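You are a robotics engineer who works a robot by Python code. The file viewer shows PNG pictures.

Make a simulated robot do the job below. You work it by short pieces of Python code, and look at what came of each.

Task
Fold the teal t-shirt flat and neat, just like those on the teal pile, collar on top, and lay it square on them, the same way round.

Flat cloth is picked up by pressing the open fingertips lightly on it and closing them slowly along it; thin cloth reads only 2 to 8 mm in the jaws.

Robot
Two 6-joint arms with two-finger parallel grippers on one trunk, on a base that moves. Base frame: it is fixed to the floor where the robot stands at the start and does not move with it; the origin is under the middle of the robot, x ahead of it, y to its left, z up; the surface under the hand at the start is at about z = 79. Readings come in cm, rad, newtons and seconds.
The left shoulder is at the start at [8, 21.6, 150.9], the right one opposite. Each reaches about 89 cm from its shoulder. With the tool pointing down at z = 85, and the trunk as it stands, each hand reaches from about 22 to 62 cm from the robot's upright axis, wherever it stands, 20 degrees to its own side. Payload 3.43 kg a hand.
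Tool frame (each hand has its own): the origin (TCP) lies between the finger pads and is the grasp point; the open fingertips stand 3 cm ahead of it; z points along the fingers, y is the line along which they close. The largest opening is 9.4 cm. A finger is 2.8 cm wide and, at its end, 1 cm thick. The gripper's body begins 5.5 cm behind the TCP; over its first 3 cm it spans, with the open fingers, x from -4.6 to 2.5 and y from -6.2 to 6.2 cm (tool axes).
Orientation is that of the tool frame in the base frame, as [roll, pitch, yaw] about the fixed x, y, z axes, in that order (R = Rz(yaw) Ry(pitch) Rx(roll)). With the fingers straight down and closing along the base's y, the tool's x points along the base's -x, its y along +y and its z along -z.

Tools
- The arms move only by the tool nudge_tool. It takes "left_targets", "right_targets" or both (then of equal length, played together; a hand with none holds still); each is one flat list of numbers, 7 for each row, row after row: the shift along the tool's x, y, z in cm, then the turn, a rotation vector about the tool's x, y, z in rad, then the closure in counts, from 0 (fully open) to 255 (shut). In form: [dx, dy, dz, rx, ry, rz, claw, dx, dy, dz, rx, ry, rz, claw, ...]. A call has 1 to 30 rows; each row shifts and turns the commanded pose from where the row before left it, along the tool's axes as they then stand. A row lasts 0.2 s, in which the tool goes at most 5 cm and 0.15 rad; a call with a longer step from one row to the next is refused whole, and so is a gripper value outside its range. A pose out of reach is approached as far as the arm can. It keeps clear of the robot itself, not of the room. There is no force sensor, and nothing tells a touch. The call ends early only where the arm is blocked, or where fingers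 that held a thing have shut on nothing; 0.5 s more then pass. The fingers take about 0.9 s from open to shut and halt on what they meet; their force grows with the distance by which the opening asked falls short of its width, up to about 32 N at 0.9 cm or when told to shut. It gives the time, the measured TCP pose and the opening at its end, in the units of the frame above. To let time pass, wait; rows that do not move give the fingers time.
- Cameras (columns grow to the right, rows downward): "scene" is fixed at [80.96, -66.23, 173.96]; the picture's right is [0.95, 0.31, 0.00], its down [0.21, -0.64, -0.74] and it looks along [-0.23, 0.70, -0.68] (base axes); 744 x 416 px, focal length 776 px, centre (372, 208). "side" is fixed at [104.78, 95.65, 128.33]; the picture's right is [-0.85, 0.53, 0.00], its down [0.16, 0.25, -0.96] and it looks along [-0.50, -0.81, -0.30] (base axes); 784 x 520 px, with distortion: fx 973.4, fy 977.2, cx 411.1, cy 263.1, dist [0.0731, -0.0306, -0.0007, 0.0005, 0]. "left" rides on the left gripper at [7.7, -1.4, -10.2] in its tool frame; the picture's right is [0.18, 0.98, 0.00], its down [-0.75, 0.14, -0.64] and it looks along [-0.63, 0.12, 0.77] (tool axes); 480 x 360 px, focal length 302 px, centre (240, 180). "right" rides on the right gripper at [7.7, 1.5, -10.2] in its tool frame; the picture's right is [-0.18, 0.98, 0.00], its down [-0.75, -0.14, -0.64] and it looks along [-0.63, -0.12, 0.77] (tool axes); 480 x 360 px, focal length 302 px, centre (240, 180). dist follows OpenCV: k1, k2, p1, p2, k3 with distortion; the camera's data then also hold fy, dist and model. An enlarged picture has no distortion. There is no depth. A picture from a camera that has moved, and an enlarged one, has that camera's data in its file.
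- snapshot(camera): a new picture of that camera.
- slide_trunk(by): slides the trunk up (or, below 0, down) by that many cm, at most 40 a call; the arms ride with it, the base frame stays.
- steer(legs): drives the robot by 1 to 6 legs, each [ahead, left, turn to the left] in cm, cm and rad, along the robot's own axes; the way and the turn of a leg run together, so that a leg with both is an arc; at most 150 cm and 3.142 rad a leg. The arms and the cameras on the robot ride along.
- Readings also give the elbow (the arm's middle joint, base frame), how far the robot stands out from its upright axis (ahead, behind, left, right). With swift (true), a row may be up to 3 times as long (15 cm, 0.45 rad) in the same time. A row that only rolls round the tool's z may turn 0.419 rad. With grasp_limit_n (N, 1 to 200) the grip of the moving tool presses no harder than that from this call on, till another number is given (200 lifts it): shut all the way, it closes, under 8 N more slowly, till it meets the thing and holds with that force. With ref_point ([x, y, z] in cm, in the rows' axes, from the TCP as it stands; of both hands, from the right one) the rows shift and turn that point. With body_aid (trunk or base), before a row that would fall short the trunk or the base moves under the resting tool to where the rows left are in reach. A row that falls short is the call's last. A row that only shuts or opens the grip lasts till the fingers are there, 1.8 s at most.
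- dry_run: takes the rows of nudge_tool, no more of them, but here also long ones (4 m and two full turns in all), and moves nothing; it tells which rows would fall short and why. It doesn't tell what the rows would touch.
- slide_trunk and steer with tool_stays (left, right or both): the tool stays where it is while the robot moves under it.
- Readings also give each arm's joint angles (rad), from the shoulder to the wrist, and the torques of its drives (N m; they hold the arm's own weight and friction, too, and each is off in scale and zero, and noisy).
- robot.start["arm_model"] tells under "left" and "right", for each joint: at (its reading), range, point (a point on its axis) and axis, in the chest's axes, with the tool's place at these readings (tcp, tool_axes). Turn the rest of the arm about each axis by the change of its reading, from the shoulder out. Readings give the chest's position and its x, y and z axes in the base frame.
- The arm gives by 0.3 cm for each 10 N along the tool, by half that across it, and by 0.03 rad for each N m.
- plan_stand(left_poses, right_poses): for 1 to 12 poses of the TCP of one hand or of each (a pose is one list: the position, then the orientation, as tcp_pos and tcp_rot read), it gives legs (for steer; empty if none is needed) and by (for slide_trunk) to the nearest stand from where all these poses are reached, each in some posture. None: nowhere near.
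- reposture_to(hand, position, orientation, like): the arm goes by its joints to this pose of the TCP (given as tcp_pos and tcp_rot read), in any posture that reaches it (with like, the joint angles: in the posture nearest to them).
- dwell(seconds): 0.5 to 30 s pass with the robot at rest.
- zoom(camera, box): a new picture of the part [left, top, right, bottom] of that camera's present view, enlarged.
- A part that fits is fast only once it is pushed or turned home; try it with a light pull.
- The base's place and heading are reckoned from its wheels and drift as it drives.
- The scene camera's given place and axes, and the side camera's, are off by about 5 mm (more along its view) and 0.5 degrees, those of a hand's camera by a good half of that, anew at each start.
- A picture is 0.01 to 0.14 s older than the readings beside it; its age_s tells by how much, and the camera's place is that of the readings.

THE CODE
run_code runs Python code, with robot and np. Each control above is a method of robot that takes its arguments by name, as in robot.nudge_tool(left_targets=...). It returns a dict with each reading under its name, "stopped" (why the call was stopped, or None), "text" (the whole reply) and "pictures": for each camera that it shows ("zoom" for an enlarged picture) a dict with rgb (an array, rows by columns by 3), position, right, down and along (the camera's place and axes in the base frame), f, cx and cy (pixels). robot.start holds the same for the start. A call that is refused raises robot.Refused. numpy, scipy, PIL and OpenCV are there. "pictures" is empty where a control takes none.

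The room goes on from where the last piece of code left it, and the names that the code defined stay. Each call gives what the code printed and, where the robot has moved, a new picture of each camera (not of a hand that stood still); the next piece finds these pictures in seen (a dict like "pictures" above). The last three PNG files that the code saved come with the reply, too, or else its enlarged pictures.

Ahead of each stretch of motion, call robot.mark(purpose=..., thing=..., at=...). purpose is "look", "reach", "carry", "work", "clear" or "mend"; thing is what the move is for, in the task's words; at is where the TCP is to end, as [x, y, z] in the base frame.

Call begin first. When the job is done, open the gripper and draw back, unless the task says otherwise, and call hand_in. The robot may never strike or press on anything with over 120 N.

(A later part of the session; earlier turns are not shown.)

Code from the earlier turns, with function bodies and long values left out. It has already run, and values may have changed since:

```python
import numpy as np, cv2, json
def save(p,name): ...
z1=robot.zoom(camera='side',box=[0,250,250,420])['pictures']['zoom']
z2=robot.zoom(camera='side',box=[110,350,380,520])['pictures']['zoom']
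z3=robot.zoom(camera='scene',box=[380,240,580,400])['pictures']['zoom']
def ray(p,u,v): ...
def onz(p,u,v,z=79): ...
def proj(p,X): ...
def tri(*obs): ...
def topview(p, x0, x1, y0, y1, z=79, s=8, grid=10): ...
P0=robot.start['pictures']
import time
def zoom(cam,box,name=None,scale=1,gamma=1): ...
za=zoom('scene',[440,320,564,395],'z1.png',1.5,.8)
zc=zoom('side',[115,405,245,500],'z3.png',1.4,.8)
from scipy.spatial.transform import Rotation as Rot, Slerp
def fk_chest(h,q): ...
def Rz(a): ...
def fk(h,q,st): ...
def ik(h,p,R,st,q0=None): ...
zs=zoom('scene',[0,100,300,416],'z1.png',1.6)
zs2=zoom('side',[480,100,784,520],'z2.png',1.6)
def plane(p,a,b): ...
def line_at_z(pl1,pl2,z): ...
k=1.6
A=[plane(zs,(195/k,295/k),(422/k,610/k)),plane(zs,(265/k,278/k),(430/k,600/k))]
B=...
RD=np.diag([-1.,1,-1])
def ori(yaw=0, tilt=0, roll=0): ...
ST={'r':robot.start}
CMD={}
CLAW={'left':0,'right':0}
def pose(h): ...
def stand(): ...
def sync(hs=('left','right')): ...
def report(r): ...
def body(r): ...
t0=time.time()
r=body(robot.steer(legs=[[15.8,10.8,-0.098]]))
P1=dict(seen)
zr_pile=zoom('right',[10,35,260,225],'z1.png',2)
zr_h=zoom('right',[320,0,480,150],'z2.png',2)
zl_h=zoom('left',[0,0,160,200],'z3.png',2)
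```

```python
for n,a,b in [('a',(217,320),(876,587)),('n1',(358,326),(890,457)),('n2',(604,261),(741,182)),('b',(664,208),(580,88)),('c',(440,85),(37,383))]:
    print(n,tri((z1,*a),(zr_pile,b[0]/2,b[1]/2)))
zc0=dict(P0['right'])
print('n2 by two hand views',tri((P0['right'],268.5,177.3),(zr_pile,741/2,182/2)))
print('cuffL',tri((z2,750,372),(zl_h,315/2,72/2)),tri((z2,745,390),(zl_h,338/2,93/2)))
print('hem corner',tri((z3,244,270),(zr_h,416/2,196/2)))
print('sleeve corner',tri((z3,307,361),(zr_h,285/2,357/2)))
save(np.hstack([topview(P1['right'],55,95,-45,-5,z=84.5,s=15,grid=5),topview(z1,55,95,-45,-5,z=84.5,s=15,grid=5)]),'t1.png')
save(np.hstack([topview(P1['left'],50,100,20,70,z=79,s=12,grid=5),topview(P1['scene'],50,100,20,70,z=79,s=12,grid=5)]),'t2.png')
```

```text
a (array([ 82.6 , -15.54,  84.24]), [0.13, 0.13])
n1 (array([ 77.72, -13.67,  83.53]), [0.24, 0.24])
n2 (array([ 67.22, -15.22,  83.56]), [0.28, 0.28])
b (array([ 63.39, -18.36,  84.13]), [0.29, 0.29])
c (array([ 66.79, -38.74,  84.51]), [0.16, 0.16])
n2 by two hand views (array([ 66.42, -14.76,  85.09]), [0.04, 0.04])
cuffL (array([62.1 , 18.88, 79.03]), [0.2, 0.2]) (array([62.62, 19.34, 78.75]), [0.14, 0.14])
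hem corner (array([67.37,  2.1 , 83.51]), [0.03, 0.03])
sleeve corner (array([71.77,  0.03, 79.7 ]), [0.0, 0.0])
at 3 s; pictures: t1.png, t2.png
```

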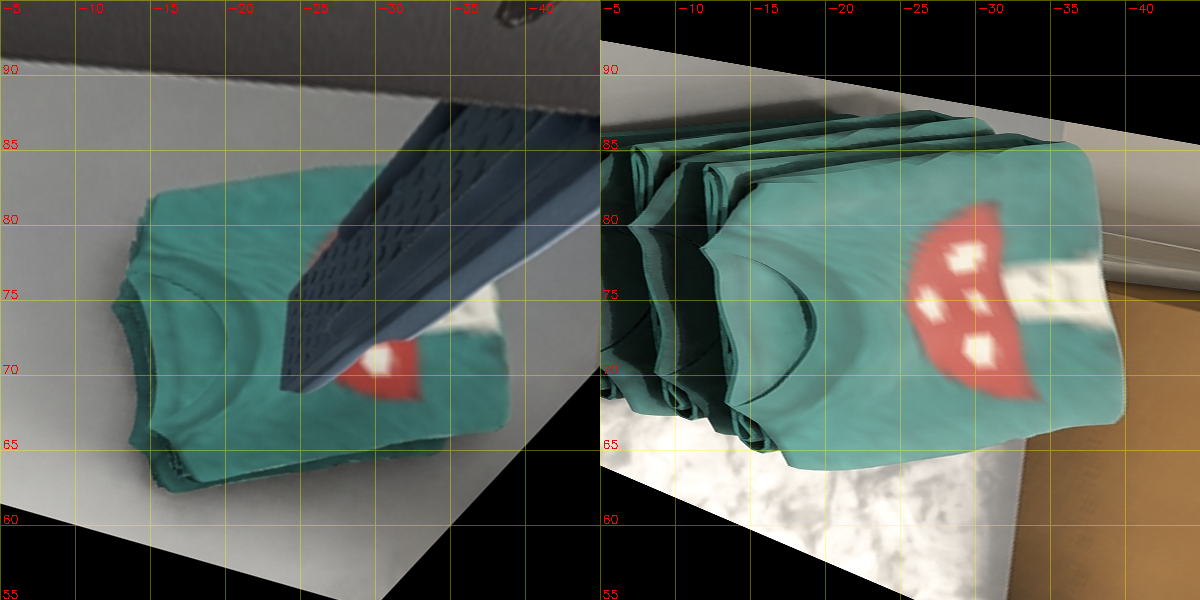

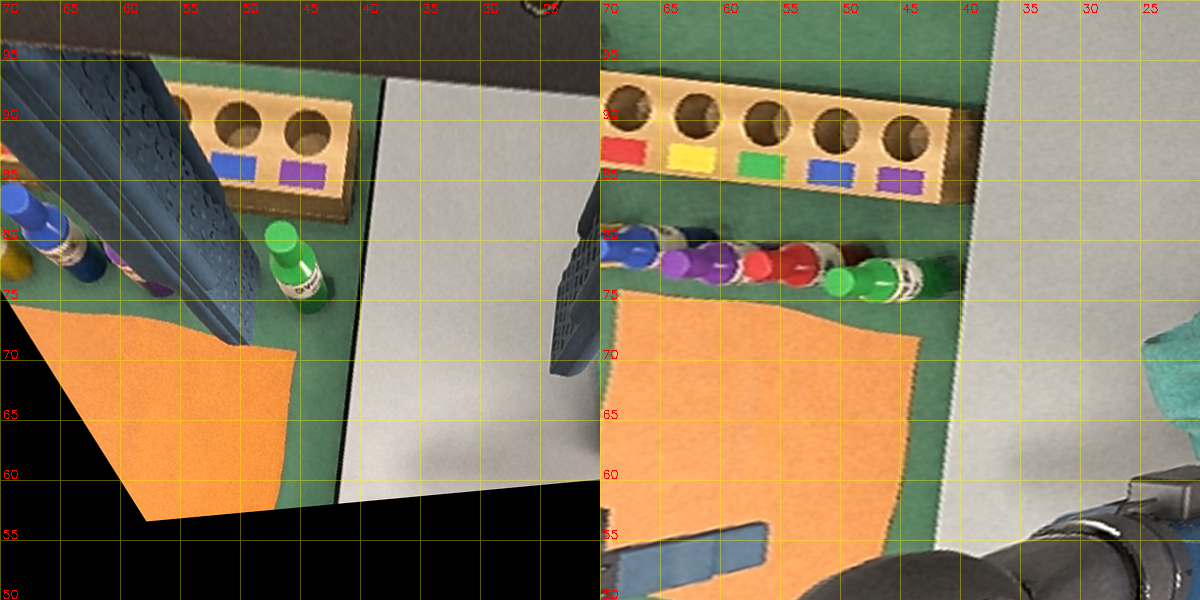

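```python
from scipy.interpolate import PchipInterpolator
def rows_from(h,poses,claws):
    p,R=CMD[h];out=[]
    for (q,Q),c in zip(poses,claws):
        out.append(list(R.T@(q-p))+list(Rot.from_matrix(R.T@Q).as_rotvec())+[float(c)]);p,R=q,Q
    return out
def plan(wps,v=4.0,w=0.13,ease=True,nmin=2):
    """wps: {hand:[(pos,R,claw),...]} same count. Smooth path through them; returns poses per row."""
    K=len(next(iter(wps.values())));H={}
    for h,L in wps.items():
        ps=[CMD[h][0]];Rs=[CMD[h][1]];cs=[CLAW[h]]
        for p,R,c in L:
            ps.append(ps[-1] if p is None else np.array(p,float));Rs.append(Rs[-1] if R is None else R);cs.append(cs[-1] if c is None else c)
        H[h]=(np.array(ps),Rot.from_matrix(np.array(Rs)),np.array(cs,float))
    vv=np.broadcast_to(v,(K,))
    T=[0]
    for k in range(K):
        T.append(T[-1]+max(max(np.linalg.norm(ps[k+1]-ps[k])/vv[k],(Rs[k].inv()*Rs[k+1]).magnitude()/w,.05) for ps,Rs,cs in H.values()))
    T=np.array(T);n=max(nmin,int(np.ceil(T[-1]+(1 if ease else 0))))
    while True:
        st=np.ones(n)
        if ease and n>=4: st[0]=st[-1]=.5
        s=np.minimum(np.cumsum(st)/st.sum()*T[-1],T[-1]);out={};ok=True
        for h,(ps,Rs,cs) in H.items():
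            P=PchipInterpolator(T,ps)(s);Q=Slerp(T,Rs)(s).as_matrix();C=np.round(np.interp(s,T,cs))
            out[h]=(list(zip(P,Q)),C);rw=np.array(rows_from(h,*out[h]))
            if np.linalg.norm(rw[:,:3],axis=1).max()>4.95 or np.linalg.norm(rw[:,3:6],axis=1).max()>.148: ok=False
        if ok: return out
        n+=1
def check(pl,st=None,q0=None,verbose=True):
    st=st or stand();res={}
    for h,(poses,C) in pl.items():
        q=np.array(ST['r'][h+'_joint angles']) if q0 is None else q0[h];worst=0;dq=0;PT=[];QS=[]
        for p,R in poses:
            qn,e=ik(h,p,R,st,q);dq=max(dq,abs(qn-q).max());q=qn;worst=max(worst,e);PT.append(np.vstack([fk(h,q,st)[2][[1,3,5]],p]));QS.append(q)
        PT=np.array(PT);res[h]=(q,PT)
        if verbose: print(h,'rows',len(poses),'worst',round(worst,2),'dq',round(dq,2),'min elbow z',PT[:,1,2].min().round(1),'qend',q)
    if len(res)==2 and verbose:
        def seg(P): return np.vstack([np.linspace(P[i],P[i+1],10) for i in range(2)]+[np.linspace(P[2],P[2]+.7*(P[3]-P[2]),8)])
        print('arm gap',round(min(np.linalg.norm(seg(a)[:,None]-seg(b)[None],axis=2).min() for a,b in zip(res['left'][1],res['right'][1])),1))
    return res
def run(pl,quiet=False,**kw):
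    n=len(next(iter(pl.values()))[0]);i=0
    while i<n:
        j=min(n,i+30);args={h+'_targets':[float(x) for r_ in rows_from(h,P[i:j],C[i:j]) for x in r_] for h,(P,C) in pl.items()}
        r=robot.nudge_tool(**args,**kw)
        for h,(P,C) in pl.items(): CMD[h]=P[j-1];CLAW[h]=C[j-1]
        ST['r']=r
        if r['stopped']: report(r);print(r['text'][:600]);sync();return r
        i=j
    if not quiet: report(r)
    return r
pl=plan({'left':[([73,8,113],ori(-5),0)],'right':[([55,-20,119],ori(0,40),0)]})
check(pl)
st=list(stand());st[3]-=18
print(ik('left',np.array([80,4,81.5]),ori(0),st))
```

```text
left rows 9 worst 1.48 dq 0.1 min elbow z 114.8 qend [-0.36  0.54  0.    1.5   0.   -2.01  0.36]
right rows 9 worst 0.0 dq 0.13 min elbow z 114.4 qend [ 0.28 -0.2   0.    2.57  0.24 -1.7  -0.26]
arm gap 35.3
(array([-0.37,  0.86,  0.  ,  0.51,  0.  , -1.37,  0.46]), np.float64(1.54560194862076e-14))
at 3 s; pictures: none, as the robot has not moved
```

```python
pl=plan({'left':[([74,7,113],ori(-10,7,5),0)],'right':[([60,-22,118],ori(0,40),0)]})
check(pl)
robot.mark(purpose='reach',thing='teal t-shirt shoulder',at=[74,7,98])
r=run(pl)
PA=r['pictures']
r=body(robot.slide_trunk(by=-15))
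```

```text
left rows 10 worst 0.11 dq 0.09 min elbow z 114.8 qend [-0.38  0.53  0.    1.54 -0.04 -1.95  0.37]
right rows 10 worst 0.0 dq 0.09 min elbow z 114.5 qend [ 0.28 -0.07  0.    2.4   0.24 -1.67 -0.27]
arm gap 33.7
t 5.1 stopped None base [15.89, 10.04, -0.095] chest z 150.84
  left [73.84, 6.89, 113.04] [-3.133, 0.122, 3.051] w 9.41 err [-0.16 -0.11  0.04] q [-0.38, 0.529, 0.0, 1.541, -0.042, -1.953, 0.367] tau [0.72, 17.88, 0.16, 7.4, 0.05, 0.16, -0.08]
  right [59.87, -22.09, 118.07] [3.14, 0.7, 3.14] w 9.41 err [-0.13 -0.09  0.07] q [0.283, -0.066, 0.0, 2.402, 0.241, -1.669, -0.269] tau [-0.55, 6.57, 0.42, 5.92, 0.2, 0.7, 0.05]
t 7.5 stopped None base [15.89, 10.04, -0.095] chest z 135.88
  left [73.83, 6.88, 98.17] [-3.133, 0.124, 3.051] w 9.41 err [0. 0. 0.] q [-0.38, 0.531, 0.0, 1.543, -0.042, -1.955, 0.367] tau [0.31, 17.92, 0.07, 6.77, -0.04, 0.17, -0.03]
  right [59.8, -22.1, 103.1] [3.14, 0.7, 3.14] w 9.41 err [0. 0. 0.] q [0.281, -0.068, 0.0, 2.403, 0.241, -1.669, -0.269] tau [0.58, 6.42, 0.44, 6.08, 0.4, 0.74, -0.08]
at 8 s; pictures: scene, right, left, side
```

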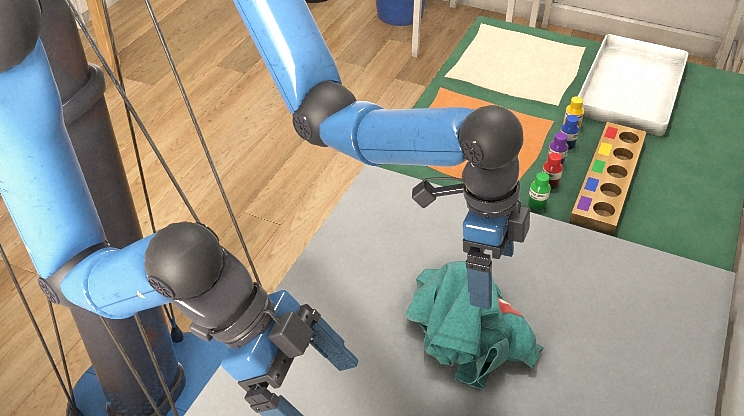

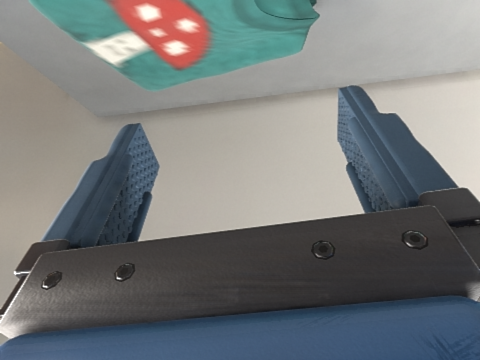

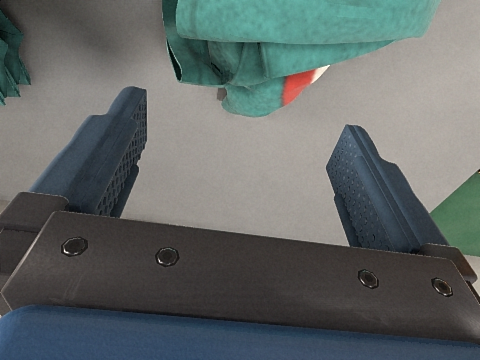

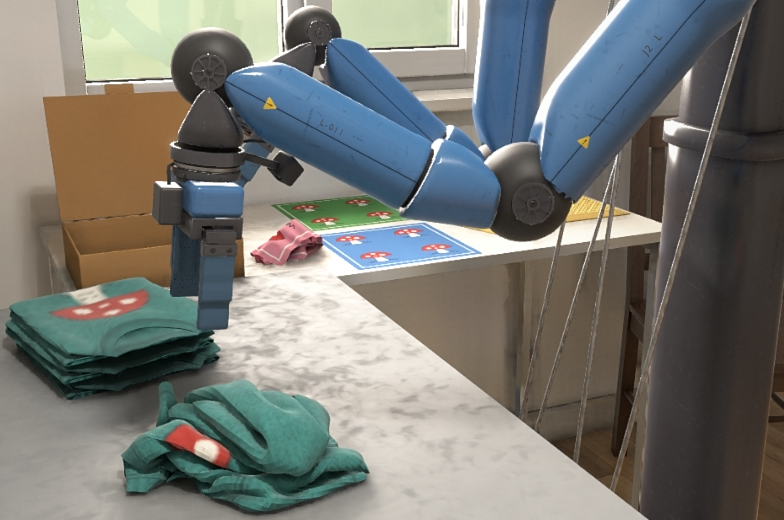

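```python
P2=dict(seen)
zl=zoom('left',[150,0,340,130],'z1.png',2.4,.8)
zs3=zoom('scene',[440,300,564,400],'z2.png',1.5,.75)
print(PA.keys())
if 'left' in PA: save(cv2.resize(PA['left']['rgb'][0:140,130:370],None,fx=4,fy=4,interpolation=cv2.INTER_CUBIC),'z3.png')
```

```text
dict_keys([])
at 8 s; pictures: z1.png, z2.png
```

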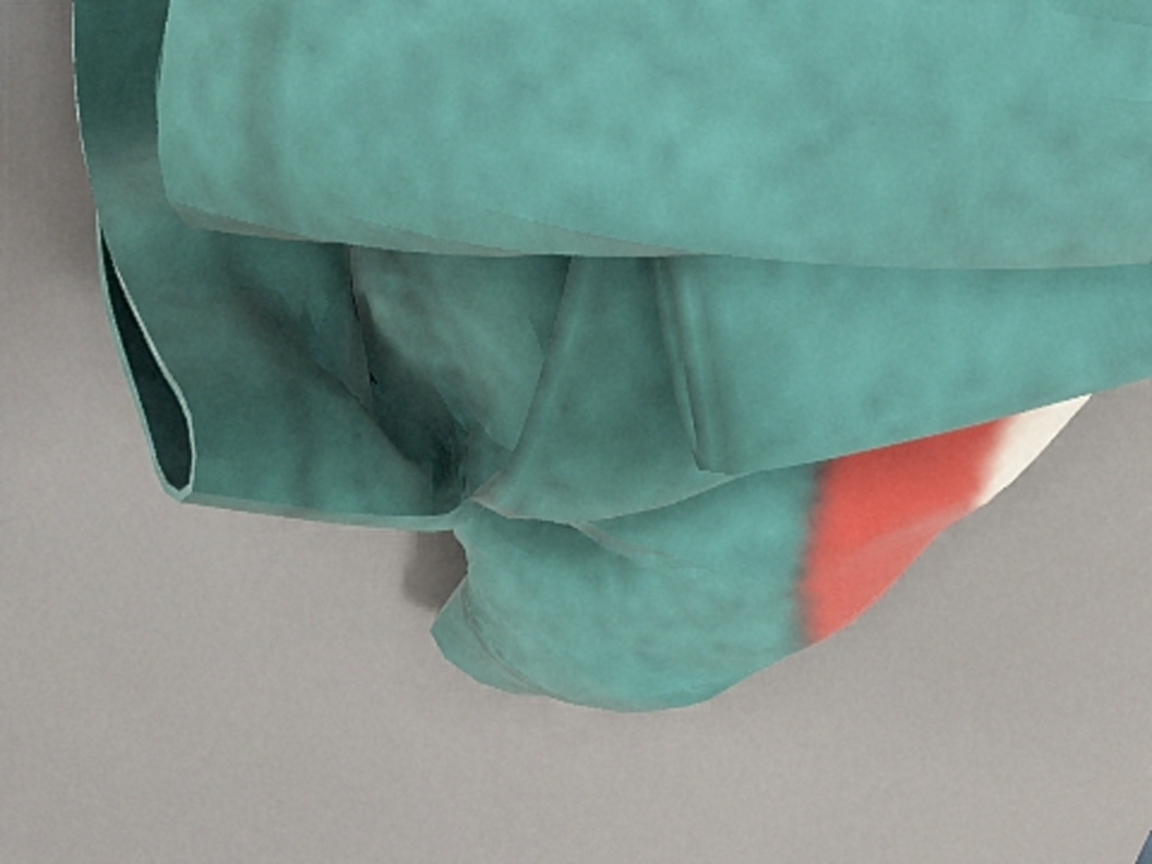

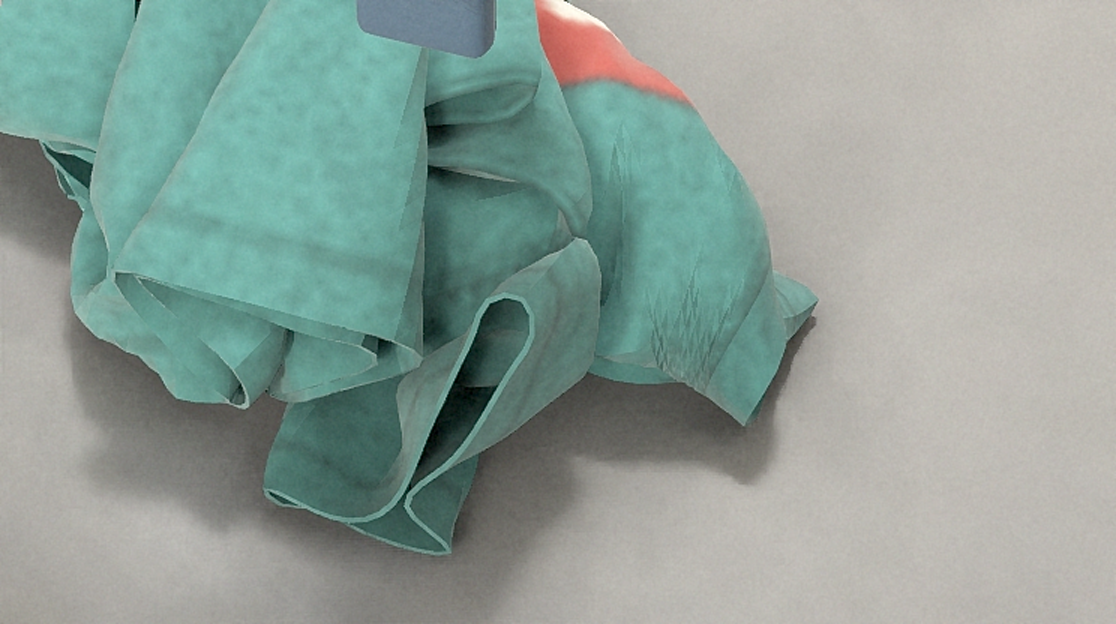

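```python
print('loop',tri((zs3,505/1.5,297/1.5),(zl,180/2.4,492/2.4)),tri((z2,160,108),(zl,180/2.4,492/2.4)))
print('junction',tri((zs3,583/1.5,240/1.5),(zl,462/2.4,512/2.4)))
print('neck',tri((zs3,745/1.5,425/1.5),(zl,432/2.4,630/2.4)))
print('hem corner +x',tri((zs3,420/1.5,360/1.5),(zl,185/2.4,222/2.4)))
print('fold tip',tri((zs3,535/1.5,88/1.5),(zl,700/2.4,468/2.4)))
save(topview(zl,68,88,-4,16,z=85,s=40,grid=2),'t1.png')
```

```text
loop (array([76.44,  2.09, 86.55]), [0.2, 0.2]) (array([76.99,  2.04, 86.12]), [0.09, 0.09])
junction (array([77.58,  5.6 , 84.65]), [0.02, 0.02])
neck (array([82.13,  5.02, 80.35]), [0.15, 0.15])
hem corner +x (array([74.62,  1.86, 83.6 ]), [0.04, 0.04])
fold tip (array([75.76,  8.5 , 86.12]), [0.08, 0.08])
at 8 s; pictures: t1.png
```

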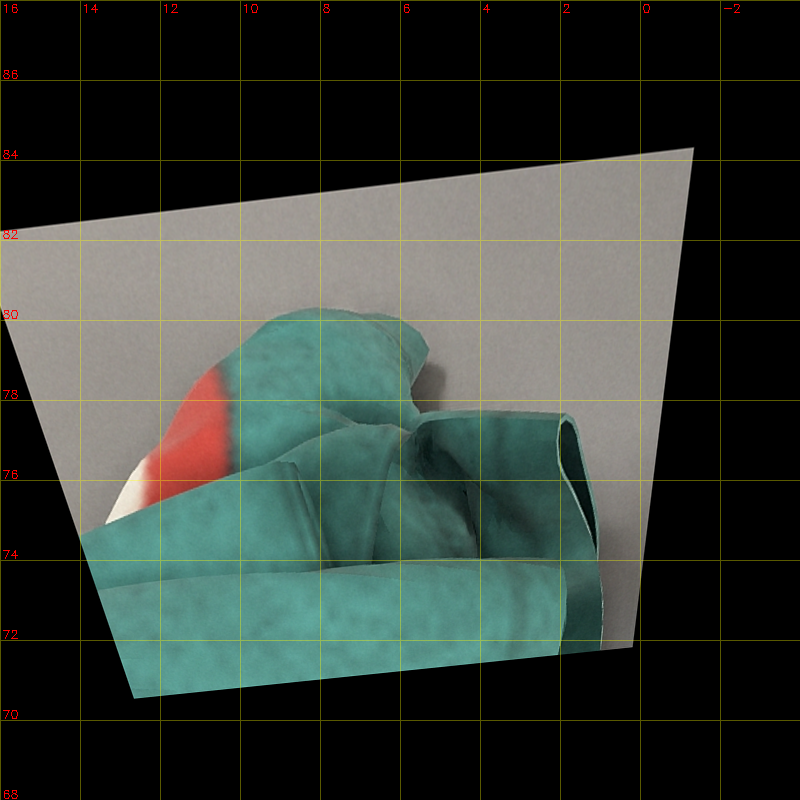

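```python
def cl(wd): return float(np.clip(round(255*(1-wd/9.4)),0,255))
pl=plan({'left':[([77.2,3.7,91.5],ori(0,0,80),cl(3.8))]},w=.145)
check(pl)
robot.mark(purpose='reach',thing='teal t-shirt shoulder',at=[77.2,3.7,85.8])
r=run(pl)
```

```text
left rows 12 worst 0.0 dq 0.14 min elbow z 106.6 qend [-0.39  0.7   0.    1.04  0.   -1.73  1.88]
t 10.3 stopped None base [15.89, 10.04, -0.095] chest z 135.87
  left [77.21, 3.71, 91.4] [3.14, 0.003, -1.737] w 3.78 err [ 0.01  0.01 -0.1 ] q [-0.389, 0.696, 0.0, 1.037, -0.002, -1.735, 1.888] tau [0.06, 20.74, 0.09, 7.65, -0.06, 0.04, -0.08]
  right [59.82, -22.13, 103.01] [3.14, 0.7, 3.14] w 9.41 err [ 0.02 -0.03 -0.09] q [0.283, -0.07, 0.0, 2.402, 0.241, -1.667, -0.269] tau [-0.09, 7.05, 0.39, 6.23, 0.27, 0.64, -0.06]
at 10 s; pictures: scene, left, side
```

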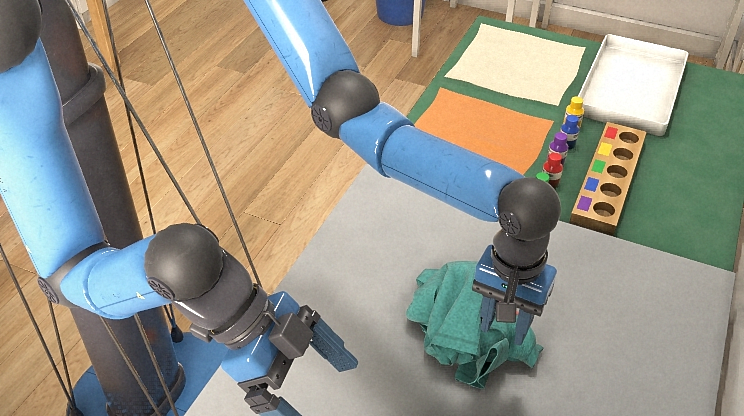

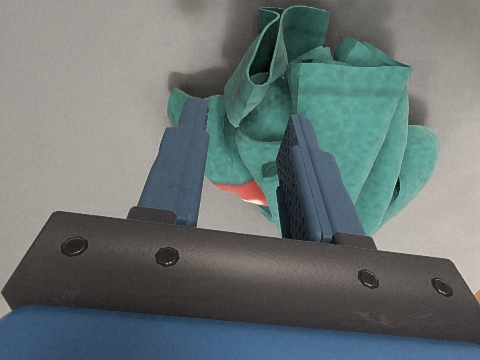

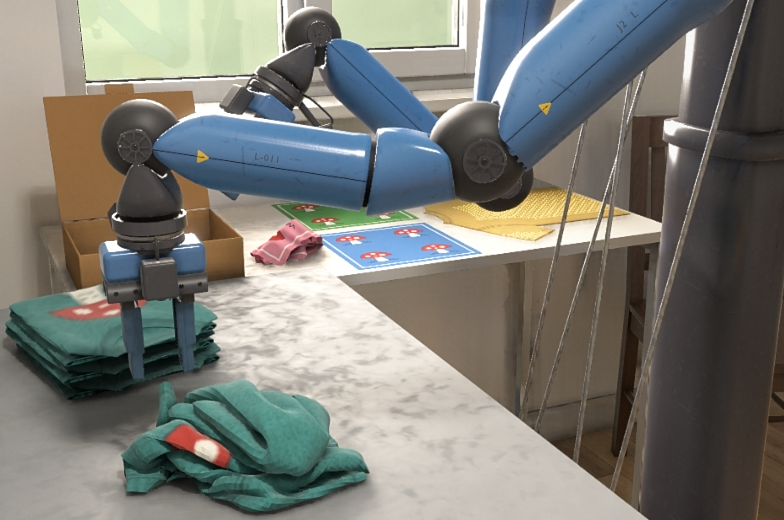

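```python
def draw(z,pts,scale,name,gamma=.8,cols=None):
    im=(255*(z['rgb']/255.)**gamma).astype(np.uint8);im=cv2.resize(im,None,fx=scale,fy=scale,interpolation=cv2.INTER_CUBIC)
    for i,poly in enumerate(pts):
        uv=(proj(z,poly)*scale).astype(np.int32);c=(255,0,0) if cols is None else cols[i]
        if len(uv)==1: cv2.circle(im,tuple(int(a) for a in uv[0]),4,c,1)
        else: cv2.polylines(im,[uv],len(uv)>2,c,1)
    if name: save(im,name)
    return im
def tips(p,R,wd):
    return [[np.array(p)+R@np.array([x,s*(wd/2+y),3]) for x,y in((-1.4,0),(1.4,0),(1.4,1),(-1.4,1))] for s in(-1,1)]
zl2=zoom('left',[160,0,350,150])
draw(zl2,tips([77.2,3.7,85.8],ori(0,0,80),3.8),2.4,'z1.png')
print(tri((zl,180/2.4,492/2.4),(seen['left'],255,82)))
```

```text
(array([76.57,  2.03, 86.41]), [0.18, 0.18])
at 10 s; pictures: z1.png
```

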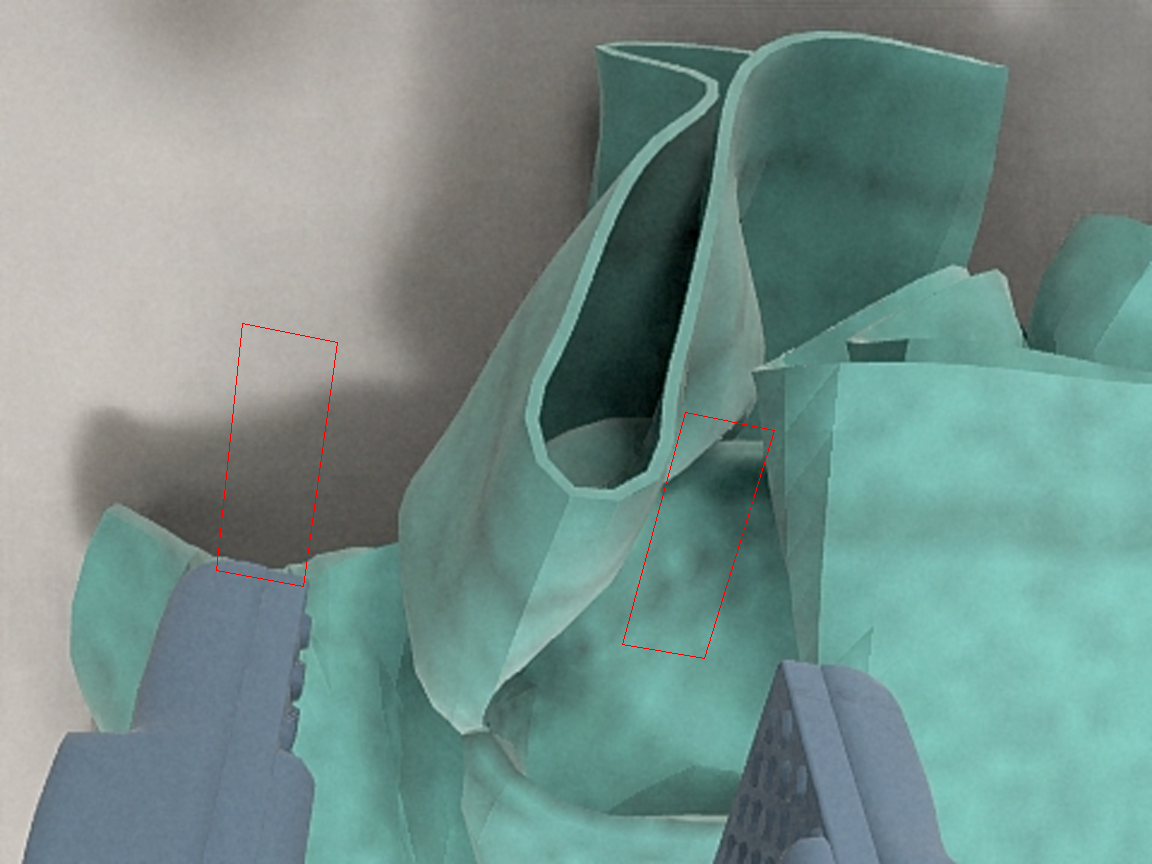

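```python
def grip(**c):
    pl={h:([CMD[h]],np.array([float(v)])) for h,v in c.items()}
    return pl
robot.mark(purpose='reach',thing='teal t-shirt shoulder',at=[77.3,3.8,86])
r=run(plan({'left':[([77.3,3.8,86.0],None,None)]},v=2.5),quiet=True)
r=run(grip(left=255))
if r['left_width']>0.08:
    robot.mark(purpose='work',thing='teal t-shirt, lift it to hang out',at=[77.3,3.8,101])
    r=body(robot.slide_trunk(by=14.9))
```

```text
t 12.3 stopped None base [15.89, 10.04, -0.095] chest z 135.87
  left [77.3, 3.8, 85.98] [3.14, 0.003, -1.74] w 0.56 err [ 0.    0.   -0.02] q [-0.387, 0.709, 0.0, 0.845, -0.003, -1.555, 1.885] tau [0.25, 21.37, 0.11, 7.43, -0.03, -0.02, -0.03]
  right [59.81, -22.12, 103.02] [3.14, 0.7, 3.14] w 9.41 err [ 0.01 -0.02 -0.08] q [0.283, -0.07, 0.0, 2.402, 0.241, -1.667, -0.269] tau [-0.31, 6.93, 0.59, 6.19, 0.32, 0.65, -0.02]
t 14.7 stopped None base [15.89, 10.05, -0.095] chest z 150.72
  left [77.31, 3.8, 100.75] [3.141, 0.003, -1.74] w 0.53 err [0. 0. 0.] q [-0.387, 0.709, 0.0, 0.843, -0.003, -1.553, 1.883] tau [0.17, 21.22, 0.06, 7.72, 0.0, -0.11, -0.02]
  right [59.84, -22.05, 117.87] [3.14, 0.698, 3.14] w 9.41 err [0. 0. 0.] q [0.279, -0.068, 0.0, 2.403, 0.239, -1.667, -0.267] tau [0.14, 7.18, 0.71, 6.62, 0.32, 0.62, -0.01]
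at 15 s; pictures: scene, right, left, side
```

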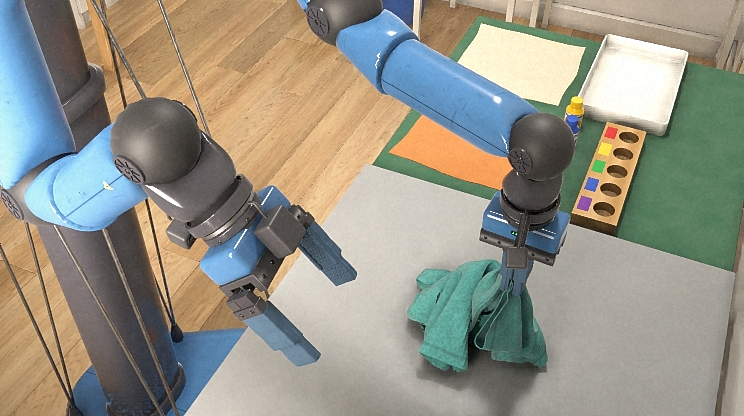

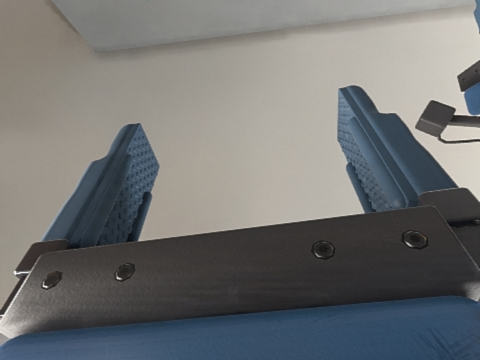

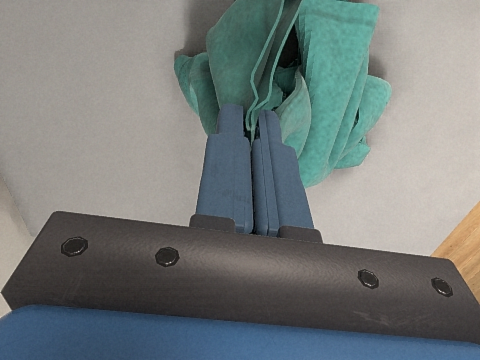

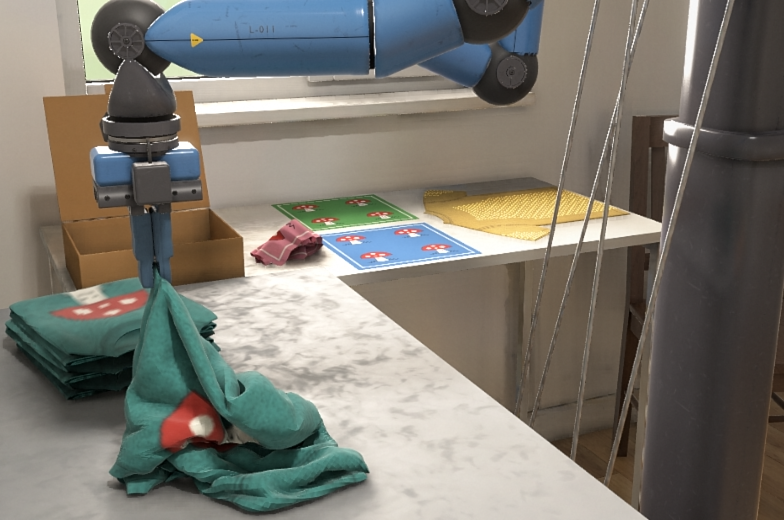

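```python
zoom('side',[85,200,285,340],'z1.png',1.3,.8)
zoom('left',[170,0,330,160],'z2.png',2,.8)
pl=plan({'left':[([73,9,118],ori(-10,22,30),None),([68,14,138],ori(-10,55,-80),None)]},w=.14)
res=check(pl)
print(res['left'][1][-1])
print(fk('right',ST['r']['right_joint angles'],stand())[2])
```

```text
left rows 24 worst 0.17 dq 0.18 min elbow z 119.1 qend [-0.4   0.44  0.    2.49 -0.28 -1.98 -1.32]
[[ 25.84  30.63 150.74]
 [ 42.36  21.8  119.49]
 [ 51.46  16.93 149.75]
 [ 68.    14.   138.  ]]
[[ 21.77 -12.31 160.93]
 [ 21.77 -12.31 150.74]
 [ 21.08 -12.04 139.89]
 [ 22.92 -12.76 114.33]
 [ 32.13 -16.36 118.69]
 [ 46.65 -22.06 133.64]
 [ 51.15 -22.06 128.28]]
at 16 s; pictures: z1.png, z2.png
```

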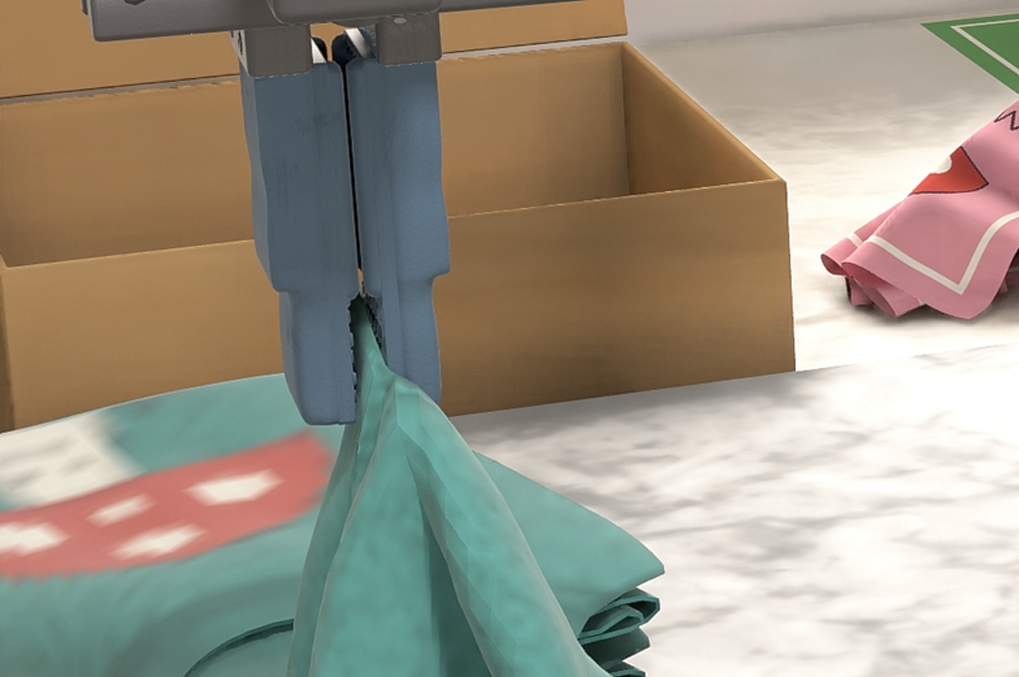

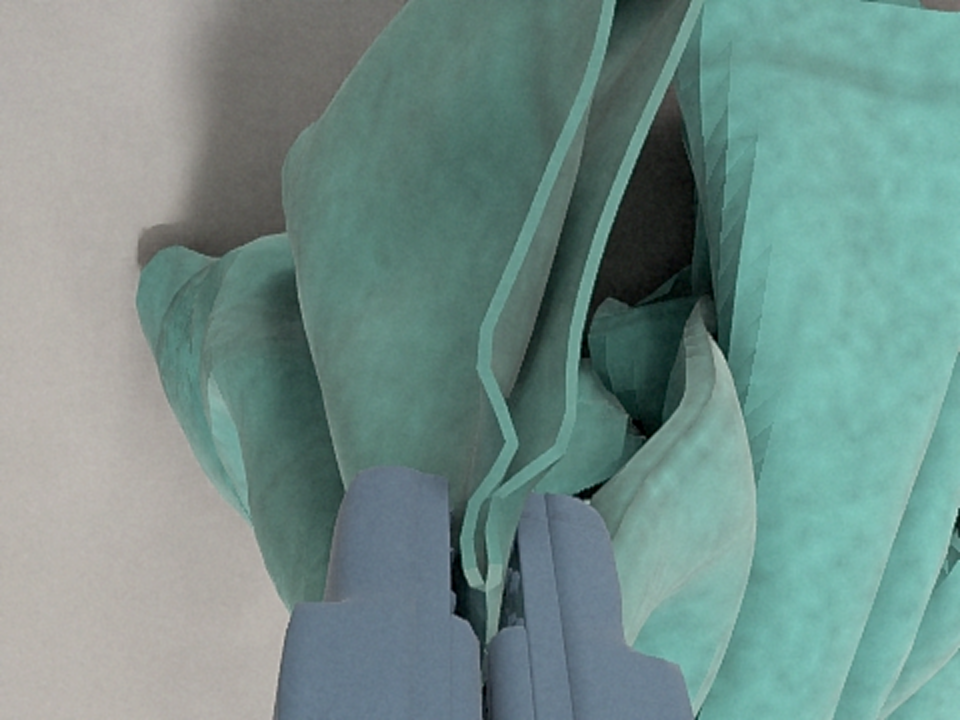

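```python
pl=plan({'left':[([74,9,118],ori(-12,26,30),None),([69,13,138],ori(-15,60,-80),None)]},w=.14)
res=check(pl)
robot.mark(purpose='work',thing='teal t-shirt, lift it to hang out',at=[69,13,138])
t0=time.time()
r=run(pl)
r=robot.dwell(seconds=1.0);ST['r']=r
print(time.time()-t0)
```

```text
left rows 24 worst 0.0 dq 0.18 min elbow z 118.4 qend [-0.37  0.39  0.    2.49 -0.18 -1.83 -1.34]
t 21.0 stopped None base [15.89, 10.04, -0.095] chest z 150.72
  left [68.97, 13.2, 138.08] [2.096, 0.154, 1.393] w 0.42 err [-0.03  0.2   0.08] q [-0.363, 0.386, 0.0, 2.492, -0.173, -1.831, -1.342] tau [0.55, 12.75, 0.1, 4.41, -0.01, 1.22, -0.11]
  right [59.85, -22.05, 117.94] [3.14, 0.7, 3.14] w 9.41 err [0.01 0.   0.07] q [0.279, -0.068, 0.0, 2.403, 0.239, -1.669, -0.267] tau [-0.01, 6.7, 0.33, 6.21, 0.3, 0.62, -0.07]
128.44388484954834
at 22 s; pictures: scene, left, side
```

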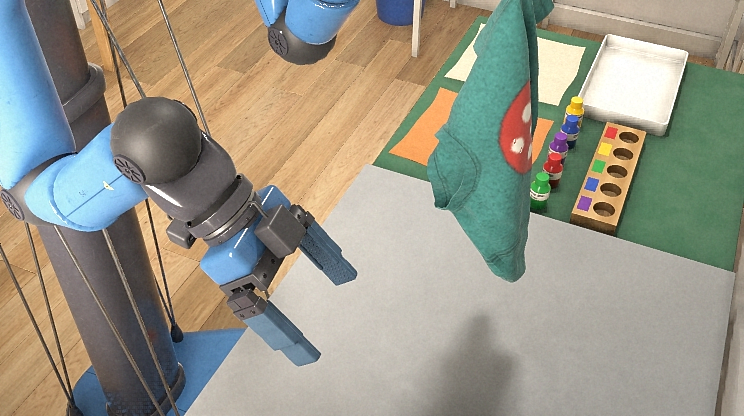

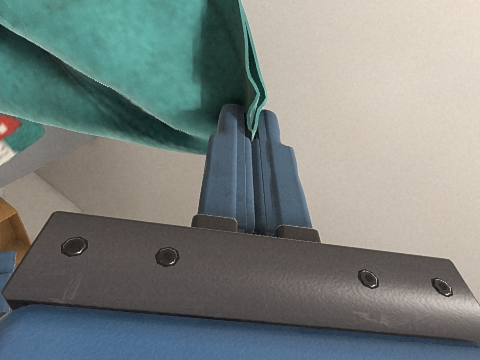

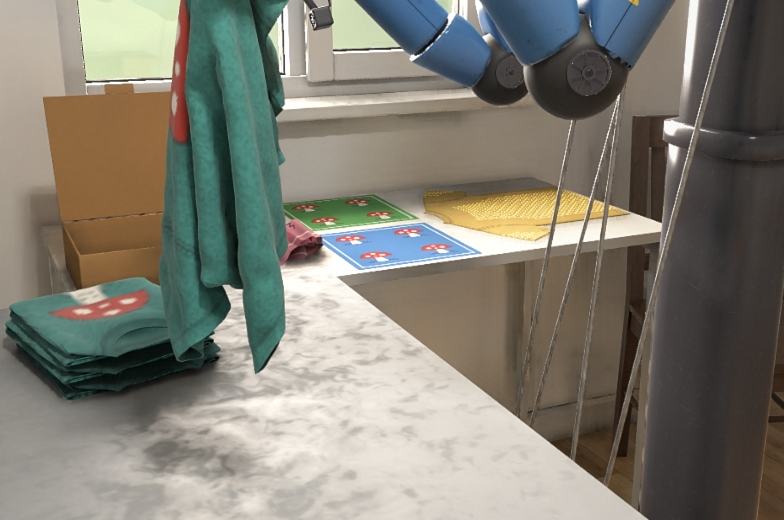

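```python
P3=dict(seen)
s1=zoom('scene',[360,0,620,230],'z1.png',1.8,.8)
s2=zoom('side',[130,0,360,200],'z2.png',1.4,.7)
s3=zoom('scene',[400,110,524,220],'z3.png',1.7,.8)
```

```text
at 22 s; pictures: z1.png, z2.png, z3.png
```

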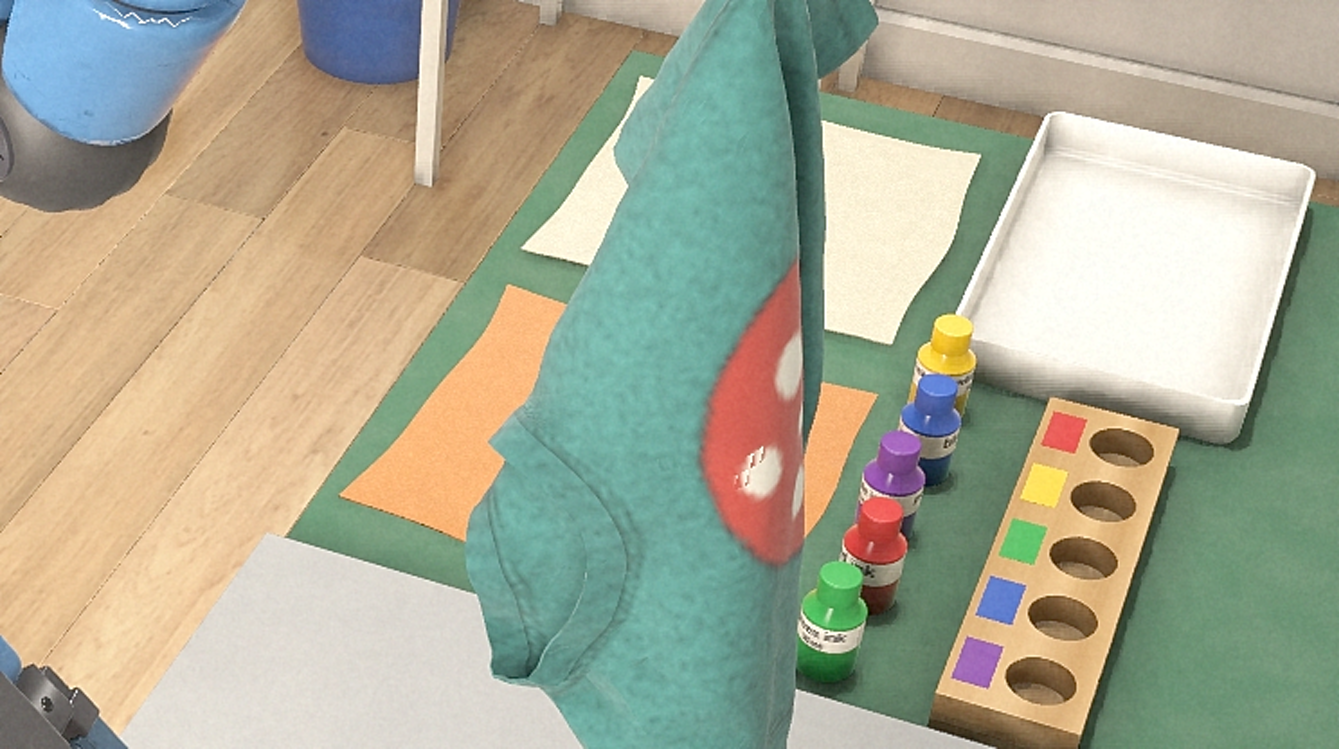

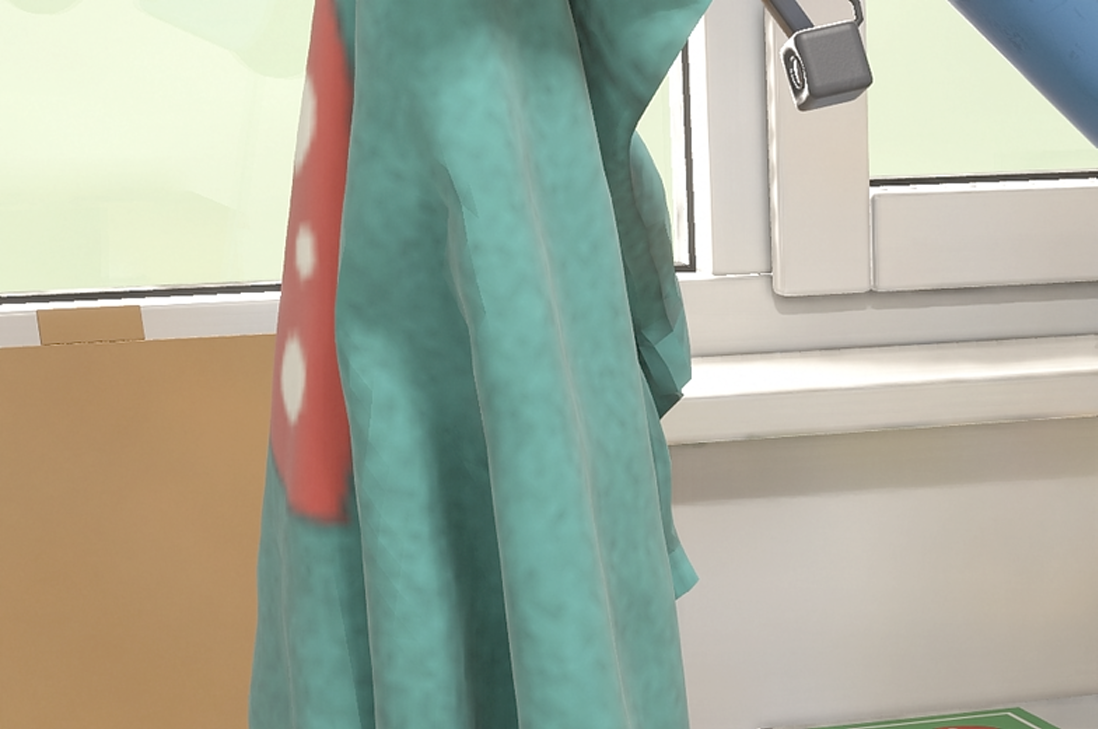

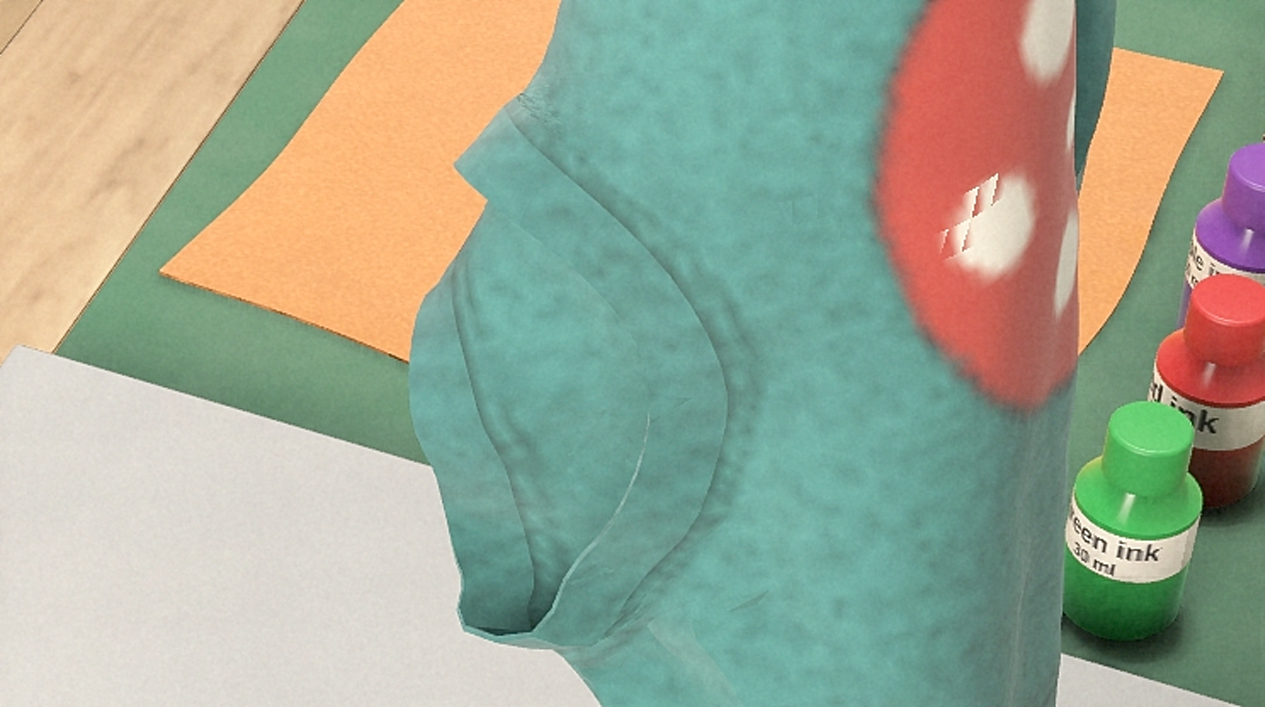

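```python
s4=zoom('scene',[420,180,560,295],'z1.png',1.7,.75)
s5=zoom('side',[130,170,330,385],'z2.png',1.6,.65)
print('upper neck',tri((s3,456/1.7,163/1.7),(s2,632/1.4,135/1.4)))
print('lower neck',tri((s3,462/1.7,628/1.7),(s2,695/1.4,582/1.4)))
s6=zoom('left',[0,0,300,200],'z3.png',2.2,.75)
```

```text
upper neck (array([ 65.06,   3.32, 120.54]), [0.74, 0.74])
lower neck (array([ 64.99,   4.96, 108.3 ]), [1.26, 1.26])
at 22 s; pictures: z1.png, z2.png, z3.png
```

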